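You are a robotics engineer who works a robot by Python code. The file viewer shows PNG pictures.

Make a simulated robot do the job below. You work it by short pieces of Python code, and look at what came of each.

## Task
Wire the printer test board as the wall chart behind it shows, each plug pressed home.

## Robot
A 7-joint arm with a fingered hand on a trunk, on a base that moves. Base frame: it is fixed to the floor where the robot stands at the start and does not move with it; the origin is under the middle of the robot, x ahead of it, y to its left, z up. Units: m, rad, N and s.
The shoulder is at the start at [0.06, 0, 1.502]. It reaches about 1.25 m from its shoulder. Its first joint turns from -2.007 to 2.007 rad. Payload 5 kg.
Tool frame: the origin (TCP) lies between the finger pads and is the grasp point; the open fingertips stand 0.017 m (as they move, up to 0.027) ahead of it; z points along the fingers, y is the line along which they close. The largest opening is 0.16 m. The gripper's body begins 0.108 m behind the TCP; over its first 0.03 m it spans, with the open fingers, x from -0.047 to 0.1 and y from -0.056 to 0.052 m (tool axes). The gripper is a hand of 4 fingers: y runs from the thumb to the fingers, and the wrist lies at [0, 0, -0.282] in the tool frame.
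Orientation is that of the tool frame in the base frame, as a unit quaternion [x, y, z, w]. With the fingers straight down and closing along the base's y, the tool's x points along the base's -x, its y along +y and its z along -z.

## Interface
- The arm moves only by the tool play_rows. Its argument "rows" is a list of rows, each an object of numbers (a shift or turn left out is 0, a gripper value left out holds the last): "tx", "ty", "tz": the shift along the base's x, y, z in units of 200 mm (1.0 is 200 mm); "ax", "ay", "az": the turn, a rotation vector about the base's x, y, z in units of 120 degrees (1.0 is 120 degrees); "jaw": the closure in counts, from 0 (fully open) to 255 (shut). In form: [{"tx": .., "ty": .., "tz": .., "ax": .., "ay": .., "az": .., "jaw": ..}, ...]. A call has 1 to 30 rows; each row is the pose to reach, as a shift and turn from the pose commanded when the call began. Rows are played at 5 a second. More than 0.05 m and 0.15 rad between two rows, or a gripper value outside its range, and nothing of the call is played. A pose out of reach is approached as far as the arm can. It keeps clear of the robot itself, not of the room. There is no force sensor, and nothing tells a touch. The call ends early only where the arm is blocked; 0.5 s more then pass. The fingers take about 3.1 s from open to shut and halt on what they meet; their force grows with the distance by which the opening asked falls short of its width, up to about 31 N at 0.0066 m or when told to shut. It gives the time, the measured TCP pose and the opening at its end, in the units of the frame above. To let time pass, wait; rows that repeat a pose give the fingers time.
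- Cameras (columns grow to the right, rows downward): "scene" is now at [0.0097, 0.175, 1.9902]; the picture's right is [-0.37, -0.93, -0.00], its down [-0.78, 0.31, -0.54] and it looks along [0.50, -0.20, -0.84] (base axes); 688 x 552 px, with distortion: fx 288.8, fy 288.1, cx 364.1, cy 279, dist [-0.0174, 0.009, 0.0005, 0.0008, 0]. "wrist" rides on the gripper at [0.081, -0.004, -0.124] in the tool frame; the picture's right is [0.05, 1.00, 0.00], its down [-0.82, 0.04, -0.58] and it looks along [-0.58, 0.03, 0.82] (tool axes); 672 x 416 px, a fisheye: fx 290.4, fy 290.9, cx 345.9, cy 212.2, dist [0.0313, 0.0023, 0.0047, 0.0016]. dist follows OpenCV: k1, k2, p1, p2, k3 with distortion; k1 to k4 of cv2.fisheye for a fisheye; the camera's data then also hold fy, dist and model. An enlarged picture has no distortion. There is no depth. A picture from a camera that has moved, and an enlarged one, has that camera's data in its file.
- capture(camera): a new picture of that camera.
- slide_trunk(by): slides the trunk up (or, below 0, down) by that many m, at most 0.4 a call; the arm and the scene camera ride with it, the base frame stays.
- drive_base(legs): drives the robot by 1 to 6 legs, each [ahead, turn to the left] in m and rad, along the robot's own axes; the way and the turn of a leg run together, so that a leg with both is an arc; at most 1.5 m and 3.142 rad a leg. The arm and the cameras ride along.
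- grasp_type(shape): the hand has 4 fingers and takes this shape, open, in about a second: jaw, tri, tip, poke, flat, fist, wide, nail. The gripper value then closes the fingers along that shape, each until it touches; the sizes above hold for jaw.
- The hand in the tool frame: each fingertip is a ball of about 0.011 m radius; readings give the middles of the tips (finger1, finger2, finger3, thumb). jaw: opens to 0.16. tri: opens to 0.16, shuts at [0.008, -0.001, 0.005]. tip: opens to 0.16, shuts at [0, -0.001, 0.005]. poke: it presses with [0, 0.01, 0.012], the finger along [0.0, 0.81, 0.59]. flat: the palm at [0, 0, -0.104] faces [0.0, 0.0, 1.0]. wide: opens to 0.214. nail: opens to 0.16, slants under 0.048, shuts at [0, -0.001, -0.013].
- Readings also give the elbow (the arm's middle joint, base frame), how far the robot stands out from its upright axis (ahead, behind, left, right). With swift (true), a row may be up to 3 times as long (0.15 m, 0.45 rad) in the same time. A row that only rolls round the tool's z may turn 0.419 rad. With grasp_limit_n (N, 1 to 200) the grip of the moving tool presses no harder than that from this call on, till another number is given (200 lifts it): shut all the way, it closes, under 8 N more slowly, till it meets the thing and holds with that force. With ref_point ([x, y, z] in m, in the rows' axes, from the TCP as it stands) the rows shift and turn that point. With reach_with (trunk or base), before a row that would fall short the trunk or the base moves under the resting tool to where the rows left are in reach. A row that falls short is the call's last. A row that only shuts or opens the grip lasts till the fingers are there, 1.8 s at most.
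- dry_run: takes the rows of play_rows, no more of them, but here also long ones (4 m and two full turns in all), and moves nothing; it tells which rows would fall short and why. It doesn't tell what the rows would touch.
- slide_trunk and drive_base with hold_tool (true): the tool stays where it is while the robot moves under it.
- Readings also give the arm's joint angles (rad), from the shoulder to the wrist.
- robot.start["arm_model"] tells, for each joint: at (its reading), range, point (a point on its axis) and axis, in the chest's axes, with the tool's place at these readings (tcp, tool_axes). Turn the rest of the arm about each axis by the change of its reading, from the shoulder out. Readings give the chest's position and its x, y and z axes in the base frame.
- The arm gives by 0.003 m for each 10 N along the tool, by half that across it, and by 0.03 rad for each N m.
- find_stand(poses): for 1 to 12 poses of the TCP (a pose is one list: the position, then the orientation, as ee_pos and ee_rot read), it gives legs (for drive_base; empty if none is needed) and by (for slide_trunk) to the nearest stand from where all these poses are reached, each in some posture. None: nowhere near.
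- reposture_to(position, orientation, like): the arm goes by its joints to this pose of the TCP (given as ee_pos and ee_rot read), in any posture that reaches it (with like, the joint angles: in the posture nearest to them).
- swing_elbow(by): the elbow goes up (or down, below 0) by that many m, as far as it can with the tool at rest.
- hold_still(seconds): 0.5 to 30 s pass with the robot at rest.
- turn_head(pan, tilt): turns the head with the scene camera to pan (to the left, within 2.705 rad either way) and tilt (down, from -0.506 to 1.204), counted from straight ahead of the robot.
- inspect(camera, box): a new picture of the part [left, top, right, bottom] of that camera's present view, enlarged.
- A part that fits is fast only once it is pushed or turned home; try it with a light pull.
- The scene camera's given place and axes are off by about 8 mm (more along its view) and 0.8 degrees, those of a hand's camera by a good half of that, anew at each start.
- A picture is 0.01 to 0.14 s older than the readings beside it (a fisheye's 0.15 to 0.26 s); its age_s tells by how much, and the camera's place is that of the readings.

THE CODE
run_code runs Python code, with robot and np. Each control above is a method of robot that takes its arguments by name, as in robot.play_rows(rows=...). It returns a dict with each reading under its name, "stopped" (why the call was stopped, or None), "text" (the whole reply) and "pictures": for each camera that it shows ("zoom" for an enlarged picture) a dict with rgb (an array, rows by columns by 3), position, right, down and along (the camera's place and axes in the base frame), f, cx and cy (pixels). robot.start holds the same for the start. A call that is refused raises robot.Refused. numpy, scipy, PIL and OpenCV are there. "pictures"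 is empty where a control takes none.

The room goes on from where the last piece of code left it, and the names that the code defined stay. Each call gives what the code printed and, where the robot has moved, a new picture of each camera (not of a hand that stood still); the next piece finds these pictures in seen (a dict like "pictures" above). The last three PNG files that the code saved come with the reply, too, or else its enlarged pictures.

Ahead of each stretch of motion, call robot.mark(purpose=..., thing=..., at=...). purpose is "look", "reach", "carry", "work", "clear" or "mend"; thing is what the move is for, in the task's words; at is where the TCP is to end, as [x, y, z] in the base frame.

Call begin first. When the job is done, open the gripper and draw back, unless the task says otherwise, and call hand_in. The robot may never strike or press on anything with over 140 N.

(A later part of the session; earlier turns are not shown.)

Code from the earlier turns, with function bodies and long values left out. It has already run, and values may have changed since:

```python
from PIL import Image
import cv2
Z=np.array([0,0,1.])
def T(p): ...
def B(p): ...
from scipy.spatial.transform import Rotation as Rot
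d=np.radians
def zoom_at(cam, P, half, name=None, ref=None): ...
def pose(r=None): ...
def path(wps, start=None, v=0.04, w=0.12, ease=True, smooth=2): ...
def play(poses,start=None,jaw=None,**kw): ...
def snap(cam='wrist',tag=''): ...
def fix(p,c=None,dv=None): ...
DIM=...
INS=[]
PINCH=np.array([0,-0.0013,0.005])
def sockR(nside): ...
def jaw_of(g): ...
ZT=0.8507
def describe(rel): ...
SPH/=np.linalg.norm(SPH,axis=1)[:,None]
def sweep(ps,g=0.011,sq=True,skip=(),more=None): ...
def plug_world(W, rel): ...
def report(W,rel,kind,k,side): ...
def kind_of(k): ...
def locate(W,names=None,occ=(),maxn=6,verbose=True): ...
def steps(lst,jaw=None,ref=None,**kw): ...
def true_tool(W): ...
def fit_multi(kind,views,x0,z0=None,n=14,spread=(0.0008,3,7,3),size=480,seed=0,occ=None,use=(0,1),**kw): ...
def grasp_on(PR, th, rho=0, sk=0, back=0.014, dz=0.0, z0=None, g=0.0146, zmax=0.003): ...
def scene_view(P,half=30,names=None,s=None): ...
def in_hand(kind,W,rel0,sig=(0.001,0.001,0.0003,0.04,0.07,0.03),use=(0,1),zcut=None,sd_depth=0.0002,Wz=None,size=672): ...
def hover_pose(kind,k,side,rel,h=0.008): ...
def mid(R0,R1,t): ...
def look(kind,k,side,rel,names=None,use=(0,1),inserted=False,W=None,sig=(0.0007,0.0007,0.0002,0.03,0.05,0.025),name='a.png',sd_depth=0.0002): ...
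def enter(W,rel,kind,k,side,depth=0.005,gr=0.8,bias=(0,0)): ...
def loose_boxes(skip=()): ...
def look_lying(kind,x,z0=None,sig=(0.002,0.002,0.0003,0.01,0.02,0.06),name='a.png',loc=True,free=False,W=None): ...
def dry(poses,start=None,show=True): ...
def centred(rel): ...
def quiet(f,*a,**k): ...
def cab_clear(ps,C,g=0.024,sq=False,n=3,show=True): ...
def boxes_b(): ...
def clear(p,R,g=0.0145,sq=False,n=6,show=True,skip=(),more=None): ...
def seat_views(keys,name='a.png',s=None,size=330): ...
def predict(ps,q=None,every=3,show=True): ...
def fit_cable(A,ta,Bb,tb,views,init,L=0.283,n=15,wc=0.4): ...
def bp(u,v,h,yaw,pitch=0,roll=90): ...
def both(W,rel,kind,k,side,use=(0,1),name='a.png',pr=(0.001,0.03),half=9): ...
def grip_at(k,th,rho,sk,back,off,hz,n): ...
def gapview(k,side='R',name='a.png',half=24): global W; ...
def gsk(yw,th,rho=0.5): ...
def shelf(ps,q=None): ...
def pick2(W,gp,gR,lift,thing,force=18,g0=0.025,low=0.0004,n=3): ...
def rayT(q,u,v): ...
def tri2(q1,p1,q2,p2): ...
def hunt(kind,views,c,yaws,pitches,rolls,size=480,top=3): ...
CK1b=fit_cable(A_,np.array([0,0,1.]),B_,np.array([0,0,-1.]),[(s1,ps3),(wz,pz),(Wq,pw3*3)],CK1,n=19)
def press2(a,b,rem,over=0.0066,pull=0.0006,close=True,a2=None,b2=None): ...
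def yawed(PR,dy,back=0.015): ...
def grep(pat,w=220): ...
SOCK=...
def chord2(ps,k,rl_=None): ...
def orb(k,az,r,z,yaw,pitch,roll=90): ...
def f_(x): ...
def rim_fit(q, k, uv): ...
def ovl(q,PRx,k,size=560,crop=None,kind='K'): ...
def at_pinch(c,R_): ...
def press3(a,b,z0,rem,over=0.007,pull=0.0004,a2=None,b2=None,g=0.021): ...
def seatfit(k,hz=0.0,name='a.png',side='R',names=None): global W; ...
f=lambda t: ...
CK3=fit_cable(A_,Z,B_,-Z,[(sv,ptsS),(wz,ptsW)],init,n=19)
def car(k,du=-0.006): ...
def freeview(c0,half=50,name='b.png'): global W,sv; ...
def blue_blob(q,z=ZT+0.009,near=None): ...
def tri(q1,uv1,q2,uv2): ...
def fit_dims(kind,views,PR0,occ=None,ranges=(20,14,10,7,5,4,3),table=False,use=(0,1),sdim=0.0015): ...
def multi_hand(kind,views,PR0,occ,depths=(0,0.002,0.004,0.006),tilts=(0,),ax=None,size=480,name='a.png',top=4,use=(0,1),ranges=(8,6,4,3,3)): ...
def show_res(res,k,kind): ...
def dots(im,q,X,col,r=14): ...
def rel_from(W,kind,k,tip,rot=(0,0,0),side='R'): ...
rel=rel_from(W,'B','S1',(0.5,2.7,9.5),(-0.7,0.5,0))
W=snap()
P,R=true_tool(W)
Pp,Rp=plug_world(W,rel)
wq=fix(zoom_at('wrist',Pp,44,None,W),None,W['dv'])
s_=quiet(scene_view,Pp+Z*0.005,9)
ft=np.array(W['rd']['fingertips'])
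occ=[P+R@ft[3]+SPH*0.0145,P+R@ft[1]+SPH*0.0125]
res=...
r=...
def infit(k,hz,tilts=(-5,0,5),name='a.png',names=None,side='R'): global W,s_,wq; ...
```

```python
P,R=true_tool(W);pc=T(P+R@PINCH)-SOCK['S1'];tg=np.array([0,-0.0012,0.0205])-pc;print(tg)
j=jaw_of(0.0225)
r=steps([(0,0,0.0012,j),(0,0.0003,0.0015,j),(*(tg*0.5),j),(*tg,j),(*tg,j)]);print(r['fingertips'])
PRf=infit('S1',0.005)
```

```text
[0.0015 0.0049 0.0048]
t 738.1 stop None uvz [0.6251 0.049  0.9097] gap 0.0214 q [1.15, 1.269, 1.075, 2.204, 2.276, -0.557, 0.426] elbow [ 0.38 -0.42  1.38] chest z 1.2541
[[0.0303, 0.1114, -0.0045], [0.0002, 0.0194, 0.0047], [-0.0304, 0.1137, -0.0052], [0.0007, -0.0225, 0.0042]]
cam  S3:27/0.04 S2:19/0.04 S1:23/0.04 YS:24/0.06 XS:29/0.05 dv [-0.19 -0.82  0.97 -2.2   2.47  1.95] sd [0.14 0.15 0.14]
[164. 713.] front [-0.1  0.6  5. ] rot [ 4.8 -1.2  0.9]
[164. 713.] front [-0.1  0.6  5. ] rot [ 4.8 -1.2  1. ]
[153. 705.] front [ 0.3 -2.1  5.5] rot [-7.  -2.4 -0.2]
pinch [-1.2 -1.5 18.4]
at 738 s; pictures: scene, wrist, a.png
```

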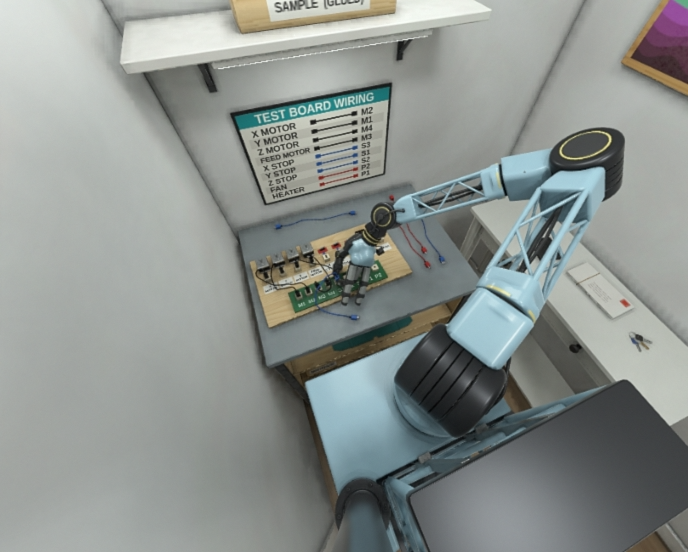

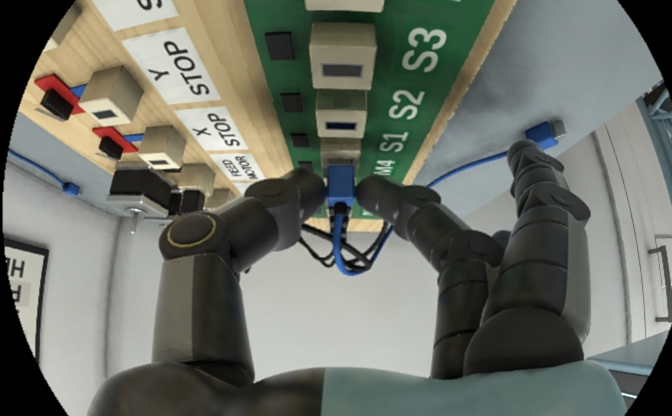

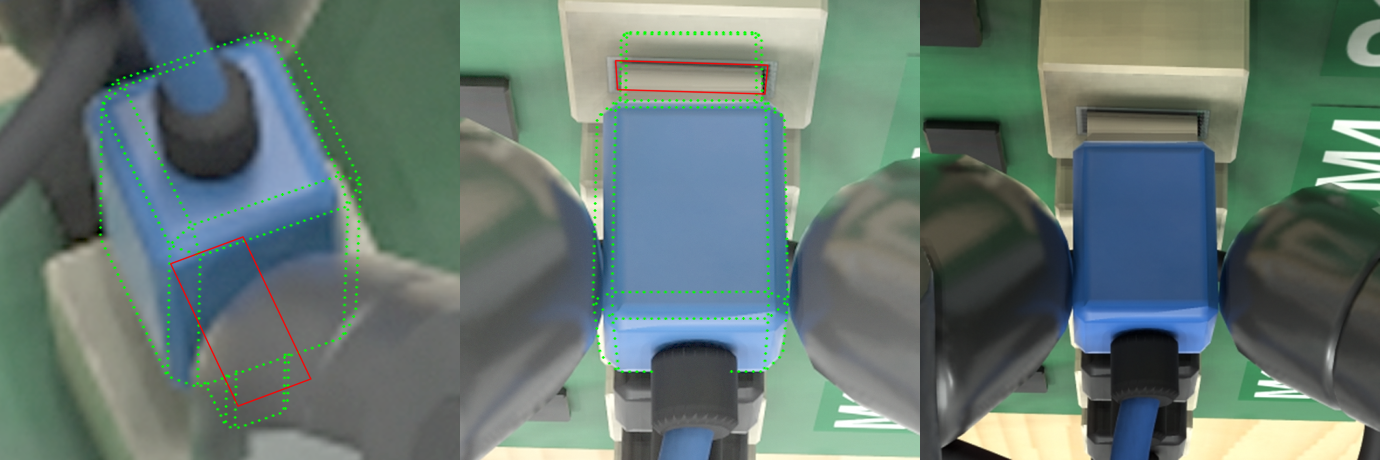

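```python
robot.mark(purpose='work',thing='blue plug in S1, press home',at=list(pose()[0]-Z*0.0035))
r=press3(0.0006,0.0002,0.0015,0.005,over=0.0072,pull=0.0002,b2=0.0007,g=0.0205);print(r['fingertips'])
PRf=infit('S1',0.0005,tilts=(0,))
```

```text
t 741.2 stop None uvz [0.6267 0.05   0.9049] gap 0.0099 q [1.145, 1.276, 1.068, 2.201, 2.269, -0.553, 0.428] elbow [ 0.39 -0.43  1.38] chest z 1.2538
[[0.0298, 0.0947, 0.0037], [0.0, 0.015, 0.0059], [-0.0299, 0.0954, 0.0045], [0.0005, -0.0162, 0.0033]]
cam  S3:31/0.04 S2:23/0.04 YS:25/0.08 XS:29/0.04 dv [-0.38 -1.48  0.58 -0.74  0.37 -0.35] sd [0.16 0.14 0.19]
[ 52. 350.] front [-0.1 -0.1 -0.6] rot [ 4.  -1.1 -3.6]
[ 52. 311.] front [-0.2 -0.2 -0. ] rot [ 2.5 -2.9 -1.3]
[ 45. 126.] front [-0.3  0.6  2.2] rot [11.  -0.9 -2.3]
pinch [-0.1 -0.6 13.4]
at 741 s; pictures: scene, wrist, a.png
```

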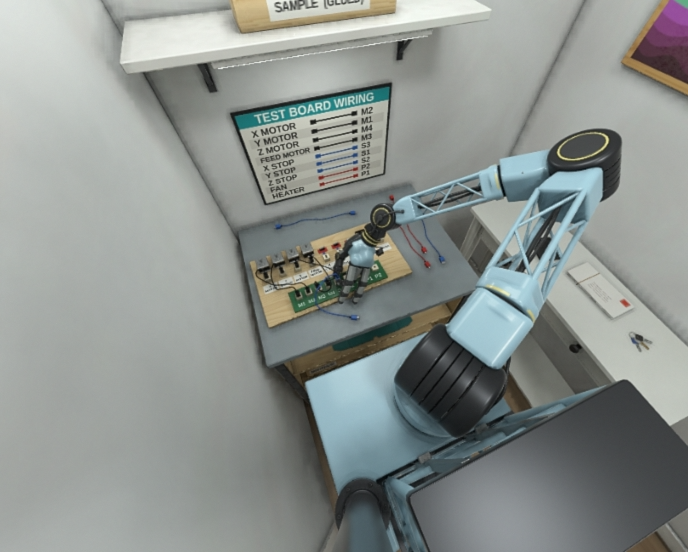

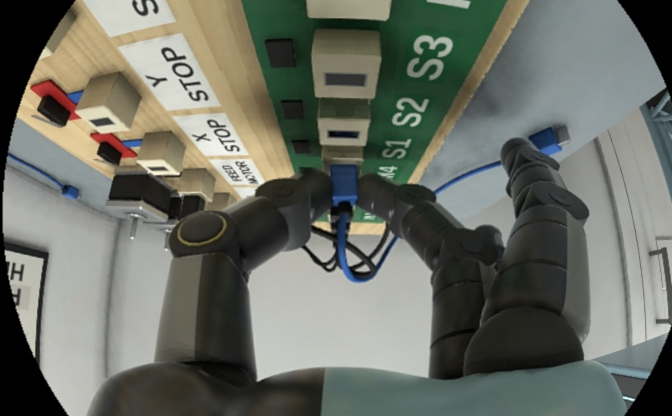

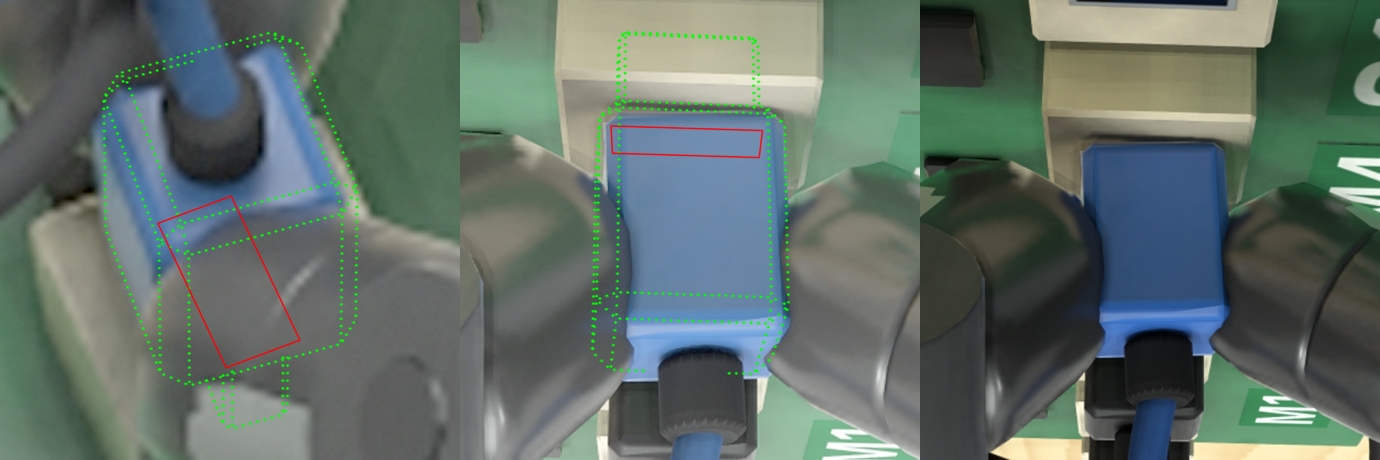

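```python
gapview('S1',half=20)
```

```text
cam  S3:30/0.06 S2:22/0.03 S1:8/0.25 YS:28/0.08 XS:27/0.03 dv [-0.3  -1.5   0.68 -0.55 -0.42 -0.56] sd [0.15 0.15 0.19]
now pinch [-0.  -0.5 13.3] [(2.7, 'thtip', 'S1'), (4.0, 'f2tip', 'S1'), (15.3, 'thtip', 'S2'), (16.7, 'thtip', 'pcb')]
at 741 s; pictures: a.png
```

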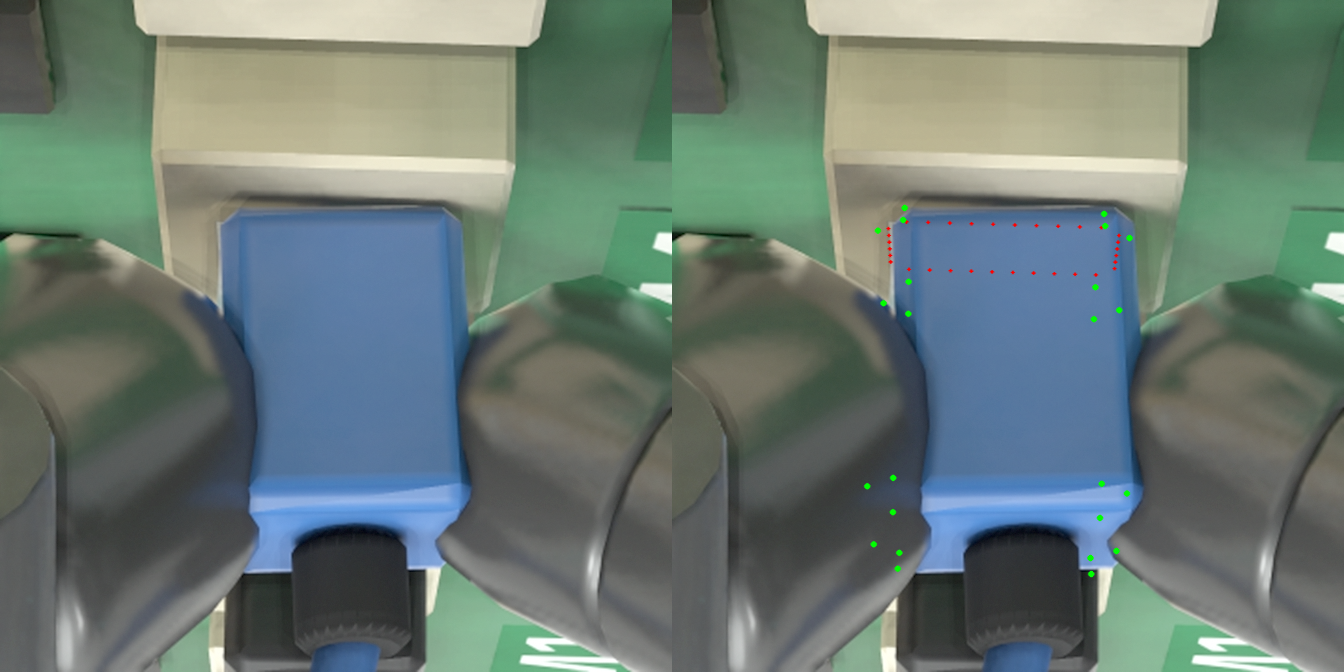

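```python
def let_go(k,thing,dist=0.05,up=0.022,g1=0.021,g2=0.027,side=(0,0,0),extra=()):
    p0,R0=pose();bt=-R0[:,2];sd=B(side)
    f=lambda t:(p0+bt*dist*t+(Z*up+sd)*t**1.2,R0)
    ps=[f(0),f(0.03),f(0.15),f(0.42),f(0.75),f(0.95),f(1)]+list(extra);st=(p0+Z*0.0012,R0)
    if k not in INS: INS.append(k)
    sweep(ps[3:],g1,False)
    if not dry(ps,st): return None
    robot.mark(purpose='clear',thing=thing,at=list(ps[-1][0]))
    return play(ps,st,[jaw_of(g1)]*4+[jaw_of(g2)]*(len(ps)-4))
r=let_go('S1','blue plug in S1')
gapview('S1',half=16)
sv=quiet(scene_view,B([0.56,0.07,0.90]),45);Image.fromarray(sv['rgb']).save('b.png');seat_views(['M3','M4','S1'],'c.png')
```

```text
min clearance [((10.9, 'f2tip', 'bootS1'), 0), ((28.7, 'f2tip', 'bootS1'), 1), ((41.9, 'f2tip', 'bootS1'), 2)]
t 743.1 stop None uvz [0.6261 0.019  0.9651] gap 0.0264 q [1.253, 1.229, 1.194, 2.21, 2.356, -0.677, 0.386] elbow [ 0.34 -0.44  1.4 ] chest z 1.2541
 err mm [-1.8 -0.3 -1.2] rot [ 0.0002 -0.0017 -0.0036]
cam  S3:27/0.07 S2:25/0.07 YS:26/0.07 XS:28/0.11 dv [-0.03 -1.61 -0.1   0.36  1.07  0.74] sd [0.26 0.24 0.22]
now pinch [ -0.6 -30.5  75.4] [(43.7, 'thtip', 'bootS1'), (45.0, 'f2tip', 'bootS1'), (48.8, 'thtip', 'plugS1'), (49.9, 'f2tip', 'plugS1')]
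at 743 s; pictures: scene, wrist, a.png, b.png, c.png
```

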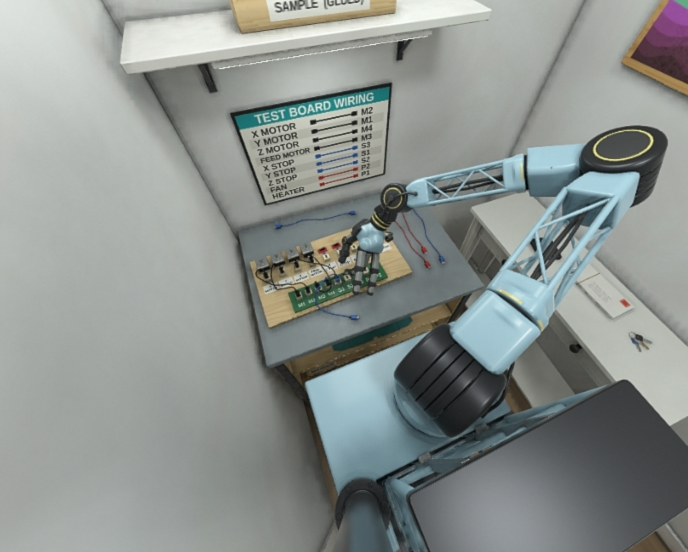

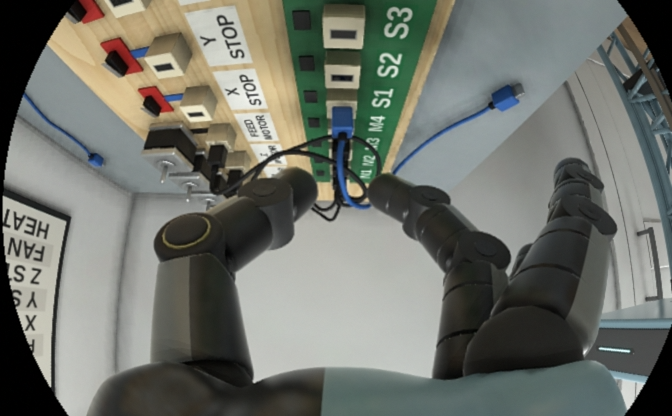

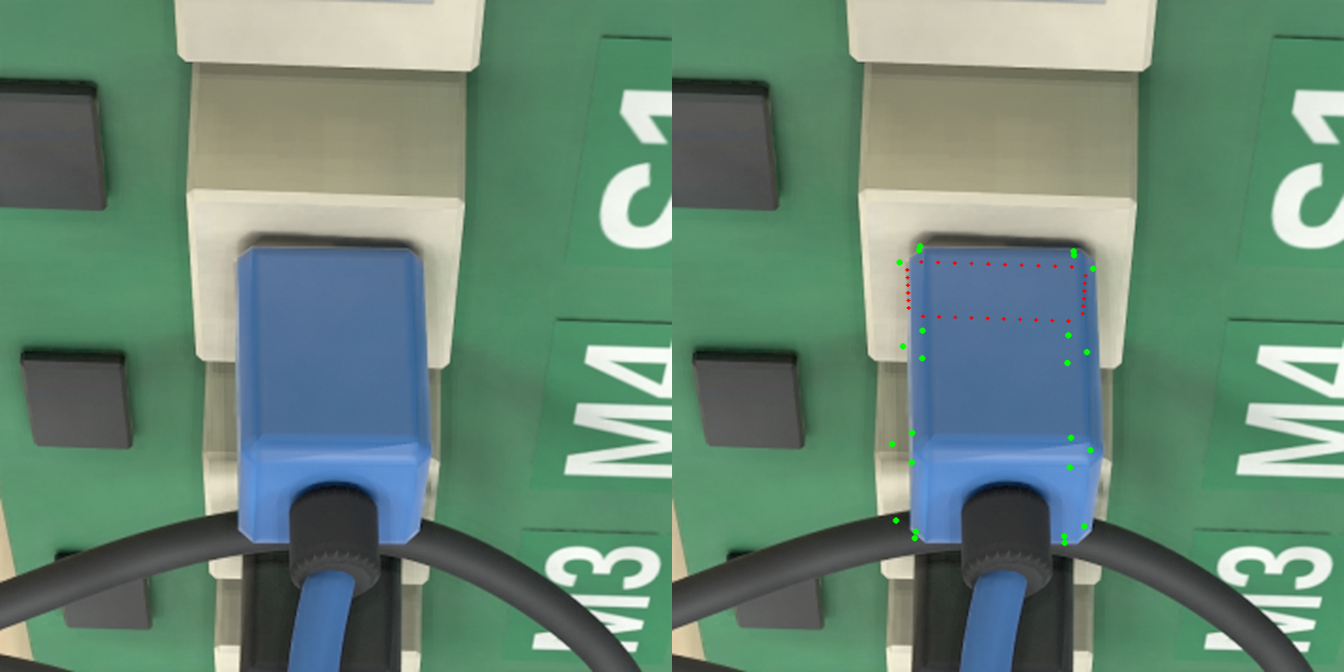

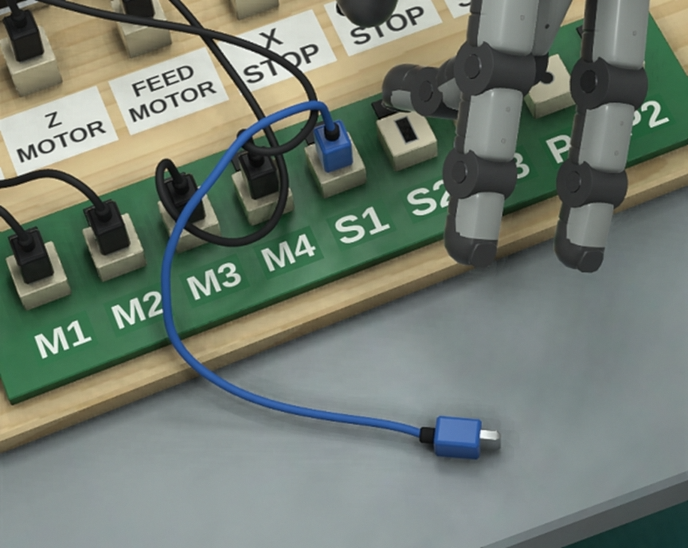

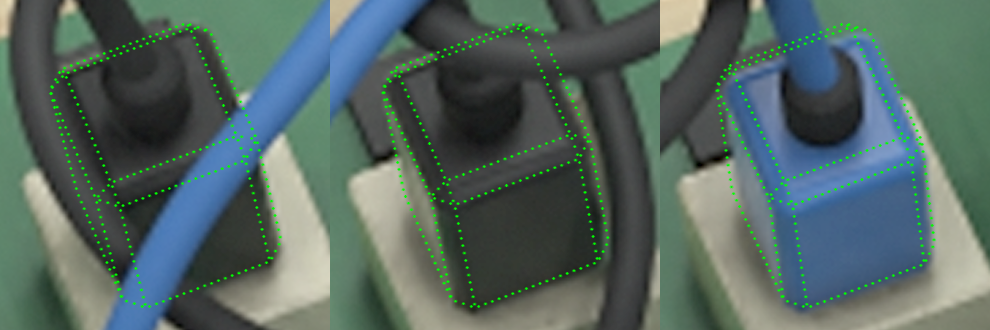

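```python
DIM['B'][1]=0.0151
c0=B([0.484,0.043,0.858]);s1_=quiet(scene_view,c0,9);w1_=fix(zoom_at('wrist',c0,30,None,W),None,W['dv'])
xF,PRF,im=fit_multi('B',[s1_,w1_],np.array([0.4814,0.0382,0,d(-119),0,d(90)]),ZT,n=6);Image.fromarray(im).save('a.png')
for dy in (12,18,22):
    for th in (34,37):
        gp,gR=quiet(grasp_on,yawed(PRF,dy,0.012),d(th),0,0,back=0.012,g=0.0142)
        c2=[o for o in clear(gp,gR,0.012,True,show=False,more=loose_boxes()) if not(o[1] in('thtip','f2tip') and o[2]=='table')]
        c=[o for o in clear(gp,gR,0.025,False,show=False,more=loose_boxes()) if not(o[1] in('thtip','f2tip') and o[2]=='table')]
        print(dy,th,c[:2],c2[:2])
PV=yawed(PRF,18,0.012);gp,gR=grasp_on(PV,d(35),0,0,back=0.012,g=0.0142);rl=(gR.T@(PV[0]-gp),gR.T@PV[1]);rel=rl
for h in (-0.004,-0.009):
    hp_=hover_pose('B','YS','R',rl,h);clear(*hp_,0.012,True,skip=(),n=6)
g2=grip_at('YS',33,0,0,0.015,0.0012,-0.002,sockR('R')[:,1]);clear(*g2,0.012,True,n=6);clear(*g2,0.021,False,n=6)
print({k:np.round(v,4).tolist() for k,v in boxes_b().items() if any(s in k for s in('ZS','FAN','fan','HEAT','heat'))})
```

```text
scores [(1351, [-118.0, 0.0, 91.0]), (1349, [-118.0, 1.0, 92.0]), (1349, [-118.0, 1.0, 92.0]), (1339, [-118.0, 1.0, 92.0])]
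front [0.481  0.0385 0.8584] yaw,pitch,roll [-117.7    0.3   91. ] lift 0.02
12 34 [(3.9, 'f3pip', 'table'), (9.0, 'thpip', 'board')] [(-0.2, 'f3m', 'table'), (10.4, 'thpip', 'board')]
12 37 [(7.7, 'f3pip', 'table'), (11.4, 'thpip', 'board')] [(1.2, 'f3m', 'table'), (12.6, 'thpip', 'board')]
18 34 [(4.1, 'f3pip', 'table'), (10.2, 'thpip', 'board')] [(4.8, 'f3pip', 'table'), (12.0, 'thpip', 'board')]
18 37 [(7.9, 'f3pip', 'table'), (12.4, 'thpip', 'board')] [(6.9, 'f3m', 'table'), (14.1, 'thpip', 'board')]
22 34 [(5.8, 'f3pip', 'table'), (11.3, 'thpip', 'board')] [(6.8, 'f3pip', 'table'), (13.5, 'thpip', 'board')]
22 37 [(9.3, 'f3pip', 'table'), (13.5, 'thpip', 'board')] [(10.3, 'f3pip', 'table'), (15.4, 'thpip', 'board')]
  pinch over axis mm 4.3, finger3 over table mm -14.8, hand elevation 35
   [(-0.1, 'f1tip', 'fan'), (6.5, 'thtip', 'YS'), (6.9, 'f2tip', 'YS'), (8.4, 'f1tip', 'FAN'), (10.3, 'f1tip', 'board'), (15.8, 'f1dip', 'leverZS')]
   [(-3.8, 'f1tip', 'fan'), (2.0, 'thtip', 'YS'), (2.5, 'f2tip', 'YS'), (5.3, 'f1tip', 'board'), (8.4, 'f1tip', 'FAN'), (12.6, 'f1dip', 'leverZS')]
   [(-0.6, 'f1tip', 'fan'), (2.7, 'thtip', 'YS'), (3.4, 'f2tip', 'YS'), (5.8, 'f1tip', 'FAN'), (7.1, 'f1tip', 'board'), (14.5, 'f1dip', 'leverZS')]
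   [(5.2, 'thtip', 'YS'), (6.1, 'f2tip', 'YS'), (11.1, 'f1tip', 'fan'), (13.4, 'thtip', 'XS'), (14.8, 'f2tip', 'ZS'), (18.4, 'f1tip', 'FAN')]
{'ZS': [[0.7443, -0.0725, 0.8], [0.7663, -0.0505, 0.8874]], 'FAN': [[0.7438, -0.1285, 0.8], [0.7658, -0.1065, 0.8874]], 'HEAT': [[0.7433, -0.1845, 0.8], [0.7653, -0.1625, 0.8874]], 'swZS': [[0.7953, -0.0795, 0.8], [0.8153, -0.0435, 0.8696]], 'leverZS': [[0.8013, -0.0745, 0.8], [0.8113, -0.0505, 0.8826]], 'fan': [[0.7898, -0.1385, 0.8], [0.8318, -0.0965, 0.8786]], 'heat': [[0.7933, -0.1925, 0.8], [0.8303, -0.1545, 0.871]], 'heat2': [[0.8023, -0.185, 0.8], [0.8203, -0.162, 0.883]]}
at 743 s; pictures: a.png
```

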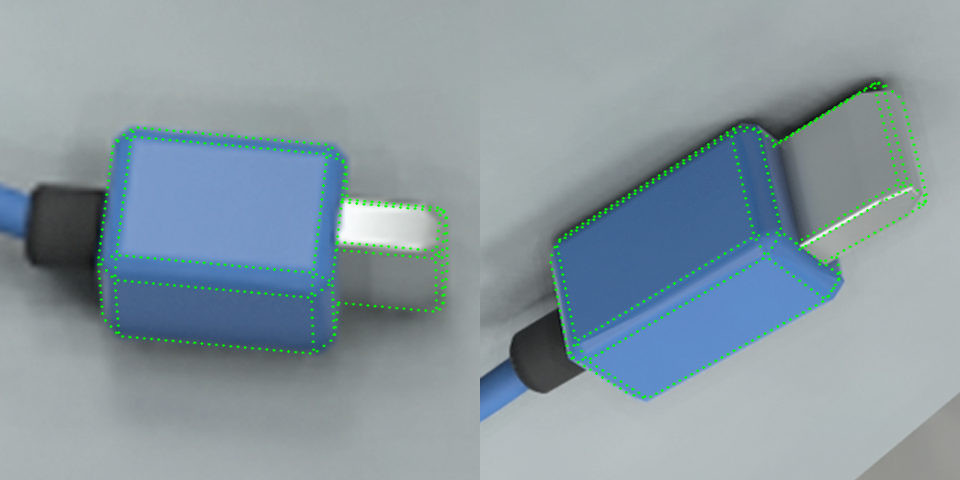

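```python
ptsS=[(322,106),(295,108),(260,122),(230,155),(200,195),(175,240),(167,290),(170,335),(195,368),(240,395),(300,412),(370,422)]
ptsW=[(340,160),(342,180),(352,200),(365,206),(395,172),(420,148),(450,128)]
A_=SOCK['S1']+[0,0,0.026];B_=T(PRF[0]-PRF[1][:,0]*0.026)
init=[A_,(0.627,0.06,0.94),(0.615,0.10,0.945),(0.59,0.135,0.925),(0.56,0.145,0.89),(0.53,0.125,0.86),B_]
CB0=fit_cable(A_,Z,B_,T(PRF[1][:,0]),[(sv,ptsS),(fix(W,None,W['dv']),ptsW)],init);print(np.round(CB0,3))
PV=yawed(PRF,19,0.012);gp,gR=grasp_on(PV,d(34),0,0,back=0.012,g=0.0142);rl=(gR.T@(PV[0]-gp),gR.T@PV[1]);rel=rl
p0,R0=pose()
w=[(B([0.56,0.0,0.985]),mid(R0,gR,0.35)),(gp+B([0.002,-0.014,0.07]),mid(R0,gR,0.8)),(gp+Z*0.02,gR)]
ps=path(w);ps+=[ps[-1]];sweep(ps,0.026,False,more=loose_boxes());o=cab_clear(ps+[(gp,gR)],CB0,0.026);cab_clear(ps+[(gp,gR)],CK1b,0.026,False,1);cab_clear(ps,CK3,0.026,False,1);predict(ps,every=4);shelf(ps)
if dry(ps) and min(a[0] for a in o)>-3:
    robot.mark(purpose='reach',thing='blue lead, plug for Y STOP',at=list(gp))
    play(ps,None,jaw_of(0.026))
    W,xF,PRF=look_lying('B',xF,sig=(0.001,0.001,0.0003,0.02,0.03,0.04))
    P,R=true_tool(W);print('tool-gp',np.round(T(P-gp)*1000,1))
```

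```text
cost 6.4
[[0.627 0.053 0.913]
 [0.627 0.059 0.933]
 [0.623 0.076 0.943]
 [0.615 0.094 0.945]
 [0.605 0.111 0.941]
 [0.596 0.127 0.931]
 [0.587 0.14  0.918]
 [0.576 0.147 0.903]
 [0.563 0.15  0.888]
 [0.549 0.143 0.875]
 [0.537 0.129 0.867]
 [0.525 0.113 0.863]
 [0.515 0.095 0.861]
 [0.505 0.078 0.86 ]
 [0.493 0.061 0.858]]
  pinch over axis mm 4.3, finger3 over table mm -15.4, hand elevation 34
  min clearance [((20.2, 'thtip', 'table'), 15), ((20.2, 'thtip', 'table'), 16), ((26.1, 'thtip', 'table'), 14)]
  cable [(np.float64(9.9), 17, 'thtip', [0.493, 0.061, 0.858]), (np.float64(20.2), 15, 'thtip', [0.493, 0.061, 0.858]), (np.float64(20.2), 16, 'thtip', [0.493, 0.061, 0.858])]
  cable [(np.float64(24.8), 15, 'thpip', [0.59, 0.104, 0.909])]
  cable [(np.float64(22.9), 0, 'thtip', [0.642, 0.053, 0.949])]
0 [ 1.24  1.18  1.18  2.23  2.34 -0.66  0.43] [ 0.34 -0.43  1.43] 
4 [ 1.    0.74  1.05  2.41  2.17 -0.58  0.86] [ 0.37 -0.28  1.61] 
8 [ 0.51  0.64  0.84  2.49  1.93 -0.79  1.48] [ 0.45 -0.13  1.64] 
12 [ 0.03  0.91  0.66  2.36  1.96 -1.19  1.85] [0.57 0.02 1.53] 
16 [-0.13  1.09  0.55  2.21  2.02 -1.36  1.92] [0.6  0.09 1.45] 
  elbow max v 0.09 max u 0.60  min q6 -1.36  q7 0.43..1.92  q5 1.91..2.34
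  shelf (with 5 cm for brackets) 0.098  left wall 0.027
t 746.7 stop None uvz [0.4875 0.0547 0.8852] gap 0.0264 q [-0.024, 1.159, 0.675, 2.206, 1.953, -1.487, 1.972] elbow [0.62 0.04 1.42] chest z 1.2527
 err mm [ 1.4  1.3 -0.4] rot [-0.0027  0.0014  0.0023]
cam  S2:30/0.10 S3:11/0.09 P1:21/0.15 P2:23/0.09 YS:17/0.59 ZS:15/0.10 dv [-2.25 -0.91  0.77 -2.42  2.93  3.15] sd [0.2  0.23 0.33]
search 0.59 (next -) [ -0.4  -2.    0.1   5.4  13.9 -17.4]
search 0.61 (next -) [ 0.  -0.   0.1 -1.1 -1.2  5.8]
plug front [0.4831 0.0377 0.8582] yaw,pitch,roll [-117.     0.9   91.2] lift mm -0.2
tool-gp [ 2.  -1.1 19.8]
at 747 s; pictures: scene, wrist, a.png
```

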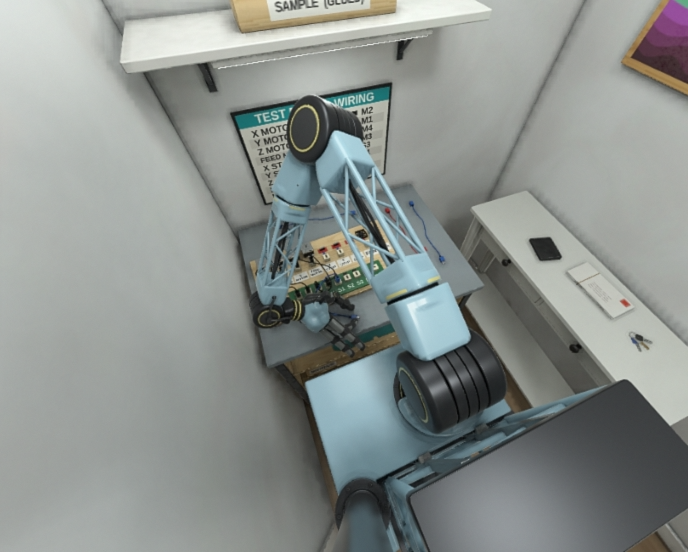

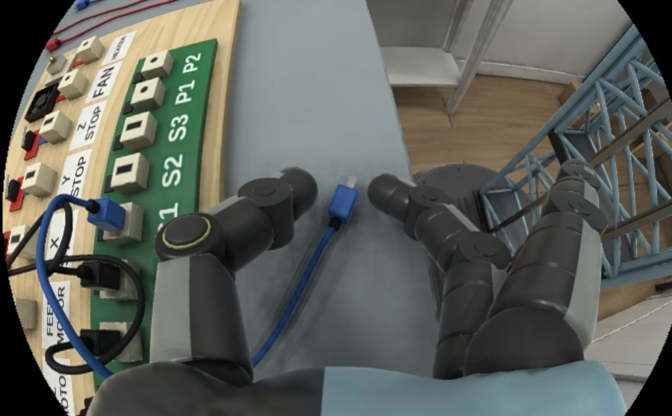

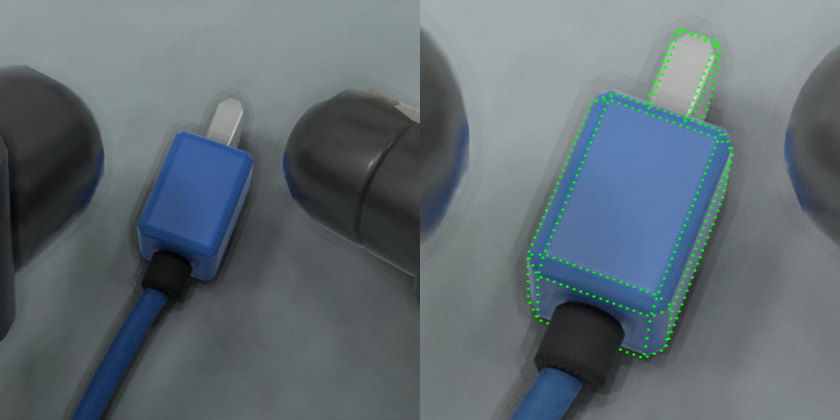

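```python
def pick3(W,gp,gR,lift,thing,force=18,g0=0.025,low=0.0013,n=4):
    st=true_tool(W);g2=gp-Z*low
    dn=[(g2+(st[0]-g2)*f*np.array([0.5,0.5,1]),mid(st[1],gR,1-f*0.6)) for f in (0.55,0.2,0.0)]
    ps=dn+[(g2,gR)]*n+lift;jw=[jaw_of(g0)]*2+[jaw_of(0.022)]+[255]*(n+len(lift))
    if not dry(ps,st): print('not moved');return None
    robot.mark(purpose='reach',thing=thing,at=list(gp))
    return play(ps,st,jw,grasp_limit_n=force)
PV=yawed(PRF,19,0.012);gp,gR=grasp_on(PV,d(34),0,0,back=0.0118,g=0.0142);rl=(gR.T@(PV[0]-gp),gR.T@PV[1]);rel=rl
lift=[(gp+Z*0.004,gR),(gp+Z*0.018+B([0,-0.004,0]),gR),bp(0.485,0.02,0.048,-98,5)]
r=pick3(W,gp,gR,lift+[lift[-1]],'blue lead, plug for Y STOP');print(r['fingertips'])
W=snap();rel2,im=in_hand('B',W,centred(rl),sd_depth=0.002);locate(W);rel3=both(W,rel2,'B','YS','R',pr=(0.002,0.1))
```

```text
pinch over axis mm 4.3, finger3 over table mm -15.7, hand elevation 35
t 749.7 stop None uvz [0.4863 0.0369 0.9103] gap 0.0098 q [0.058, 1.066, 0.717, 2.3, 1.923, -1.419, 1.939] elbow [0.61 0.   1.47] chest z 1.2535
 err mm [0.2 1.5 3.1] rot [-0.0004 -0.0098  0.0042]
[[0.0297, 0.0992, 0.0033], [-0.0006, 0.016, 0.0067], [-0.0307, 0.0987, 0.0019], [-0.0009, -0.0181, 0.0046]]
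search 0.56 (next -) [ -0.1   0.1  -0.1  -7.  -47.3   8.9]
d [-0.07 -0.    0.18  8.25 -3.32  4.33] depth 0.19 rms 0.38 n 157
 theta 34.8 rho 87.1 skew -2.9  pinch in plug mm [-11.9   4.5  -0.4] tip in tool [ 9.53  0.25 26.58]
cam  S2:24/0.04 S3:23/0.08 P1:24/0.12 P2:18/0.05 XS:7/2.08 YS:6/1.78 dv [ 0.54  0.85  0.71 -1.63 -0.02  0.19] sd [0.38 0.37 0.39]
 theta 35.9 rho 87.2 skew -2.4  pinch in plug mm [-12.6   5.8  -0.3] tip in tool [ 9.29 -0.17 27.71]
tip - socket mm [-264.48   12.37   12.45] front [-262.91   21.22   12.96] rot err deg [-72.53 -64.96 -81.16]
at 750 s; pictures: scene, wrist, a.png
```

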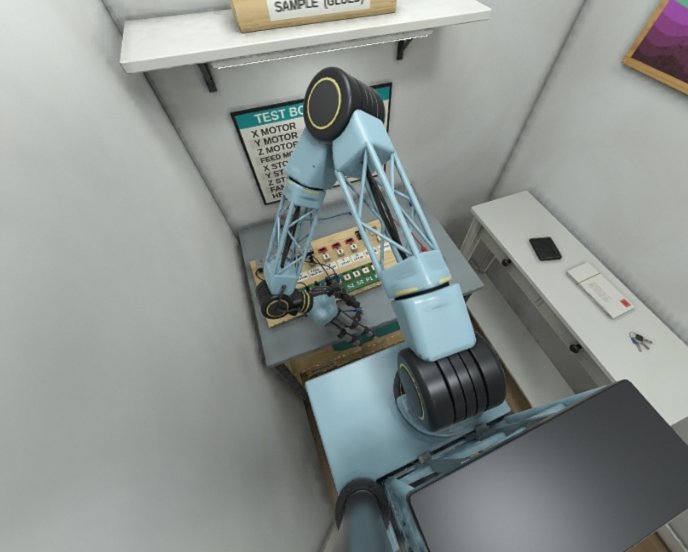

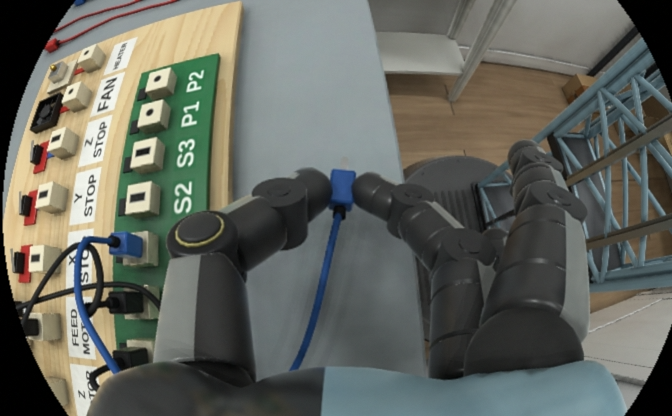

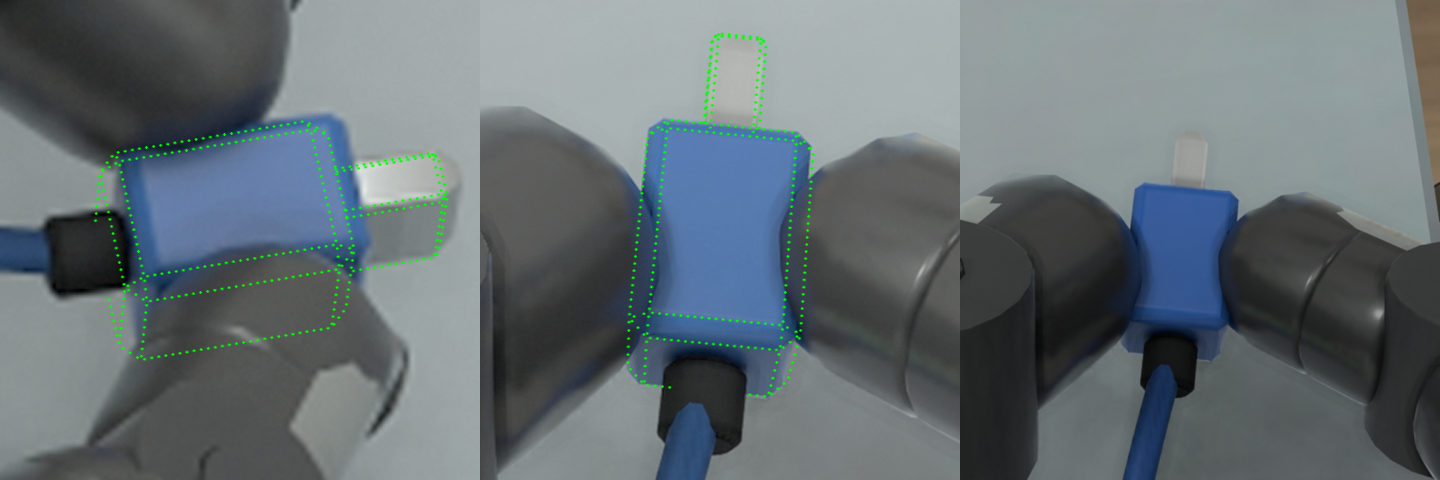

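```python
rl=rel=rel3
hv=hover_pose('B','YS','R',rl,0.016)
w1=[orb('S1',220,0.172,0.945,-99,19),orb('S1',242,0.212,0.98,-94,36),orb('S1',270,0.228,0.99,-74,45),orb('S1',302,0.23,0.992,-42,47),orb('S1',335,0.228,0.997,-2,50),orb('S1',5,0.218,1.003,45,56)]
w2=[orb('S1',3,0.175,0.995,25,70),bp(0.752,0.018,0.105,6,84),hv]
ps1=path(w1);ps2=path(w2,ps1[-1]);al=ps1+ps2
print(chord2(al,'S1'));predict(al,every=5);shelf(al);sweep(al,0.014,True,more=loose_boxes());cab_clear(al,CK3,0.014,True,1)
if dry(ps1):
    robot.mark(purpose='carry',thing='blue lead plug to Y STOP',at=list(hover_pose('B','YS','R',rl,0.0)[0]))
    r=play(ps1);print(r['fingertips'])
    sv=quiet(scene_view,B([0.70,0.04,0.94]),55);Image.fromarray(sv['rgb']).save('a.png')
```

```text
[0.14  0.144 0.156 0.174 0.193 0.208 0.218 0.225 0.225 0.222 0.221 0.222 0.225 0.23  0.232 0.233 0.233 0.232 0.232 0.231 0.23  0.229 0.229 0.229
 0.23  0.229 0.229 0.229 0.225 0.217 0.208 0.198 0.186 0.172 0.157 0.144 0.135 0.13  0.13 ]
0 [ 0.12  1.02  0.74  2.35  1.89 -1.38  1.91] [ 0.59 -0.02  1.49] 
5 [ 0.98  0.59  0.95  2.51  1.78 -0.79  1.12] [ 0.35 -0.23  1.65] 
10 [ 1.1   0.8   1.07  2.18  1.91 -0.84  0.24] [ 0.36 -0.31  1.59] 
15 [ 0.98  0.99  1.14  1.94  1.94 -0.97 -0.38] [ 0.42 -0.33  1.51] 
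20 [ 0.83  1.11  1.22  1.78  1.96 -1.12 -0.92] [ 0.49 -0.31  1.46] 
25 [ 0.68  1.18  1.27  1.68  1.97 -1.27 -1.41] [ 0.54 -0.26  1.43] 
30 [ 0.6   1.18  1.23  1.62  2.05 -1.4  -1.33] [ 0.56 -0.23  1.43] 
35 [ 0.6   1.23  1.12  1.56  2.26 -1.54 -1.04] [ 0.57 -0.24  1.4 ] 
38 [ 0.59  1.33  1.04  1.45  2.31 -1.6  -1.02] [ 0.58 -0.24  1.35] 
  elbow max v -0.02 max u 0.59  min q6 -1.60  q7 -1.50..1.91  q5 1.75..2.31
  shelf (with 5 cm for brackets) 0.037  left wall 0.082
  min clearance [((14.5, 'f1tip', 'fan'), 38), ((26.3, 'f1tip', 'fan'), 37), ((44.2, 'f3tip', 'table'), 0)]
  cable [(np.float64(48.1), 0, 'thpip', [0.609, 0.074, 0.953])]
t 756.1 stop None uvz [0.8418 0.0702 1.0196] gap 0.0091 q [0.63, 1.126, 1.203, 1.674, 2.026, -1.229, -1.532] elbow [ 0.54 -0.24  1.45] chest z 1.2535
 err mm [-1.9  0.6 -2. ] rot [-0.0054 -0.0032  0.0011]
[[0.0301, 0.0931, 0.0047], [0.0002, 0.014, 0.0059], [-0.0305, 0.0934, 0.0047], [-0.0009, -0.0181, 0.0046]]
at 756 s; pictures: scene, wrist, a.png
```

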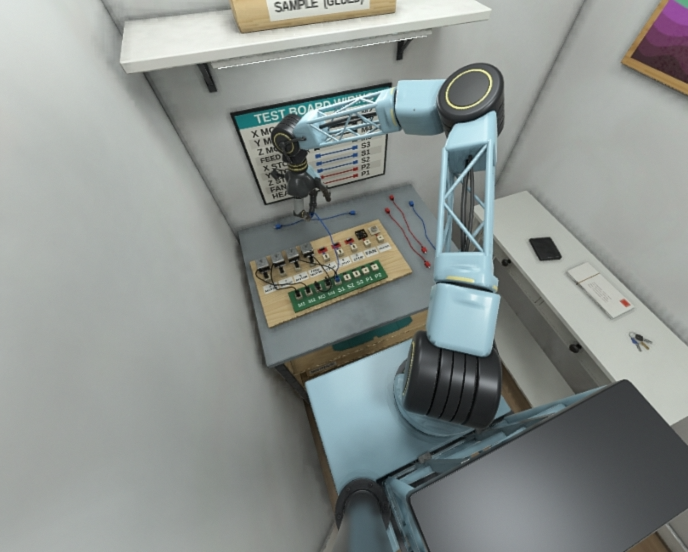

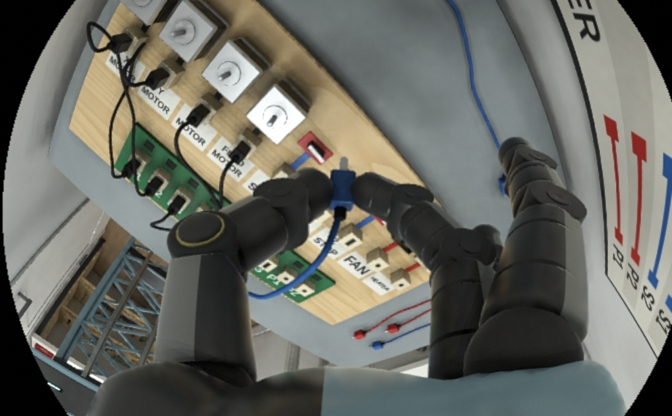

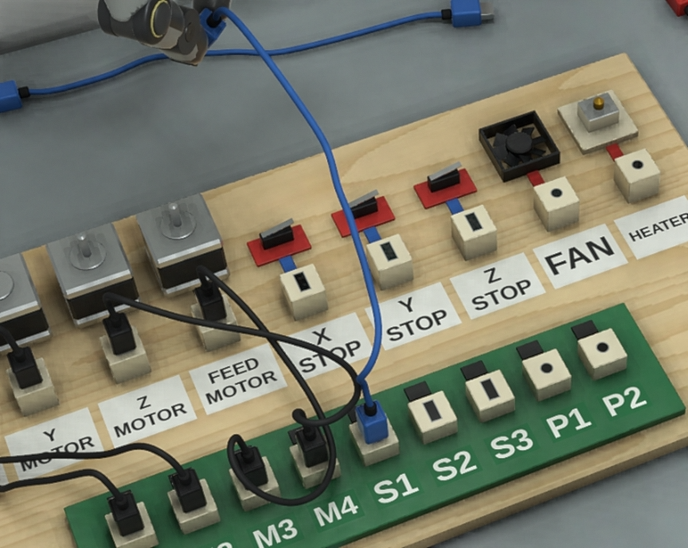

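```python
ps2=path(w2,v=0.03);ps2+=[ps2[-1]]
if dry(ps2):
    r=play(ps2);print(r['fingertips'])
    sv=quiet(scene_view,B([0.69,0.02,0.92]),45);Image.fromarray(sv['rgb']).save('b.png')
    W,rel=look('B','YS','R',rel);rel_b=both(W,rel,'B','YS','R',name='c.png',pr=(0.002,0.05))
```

```text
t 759.0 stop None uvz [ 0.7558 -0.0002  0.9298] gap 0.0097 q [0.562, 1.278, 0.97, 1.45, 2.368, -1.56, -1.07] elbow [ 0.58 -0.23  1.37] chest z 1.2535
 err mm [ 1.  -0.3  0.9] rot [0.0002 0.0015 0.0066]
[[0.0297, 0.0944, 0.0047], [0.0002, 0.014, 0.0059], [-0.0304, 0.0939, 0.006], [-0.0009, -0.0181, 0.0046]]
search 0.58 (next -) [  0.   -0.6   0.2  -3.    8.1 -10.1]
d [-0.07  0.04  0.12 -9.63  4.88  2.6 ] depth 0.14 rms 0.56 n 167
 theta 35.5 rho 88.2 skew -1.6  pinch in plug mm [-12.8   6.1   0.2] tip in tool [ 9.   -0.95 28.13]
cam  YS:25/0.05 XS:28/0.09 ZS:29/0.07 dv [-0.69 -0.06 -0.27 -0.72 -0.72  0.77] sd [0.33 0.32 0.21]
tip - socket mm [ 1.12 -0.15 17.06] front [ 1.19 -0.28 26.06] rot err deg [0.79 0.45 1.03]
 theta 31.9 rho 87.9 skew -1.7  pinch in plug mm [-13.4   5.6   0.3] tip in tool [ 8.33 -0.97 28.86]
tip - socket mm [ 0.29 -0.18 16.85] front [ 0.92 -0.25 25.83] rot err deg [0.47 4.03 0.67]
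at 759 s; pictures: scene, wrist, b.png, a.png, c.png
```

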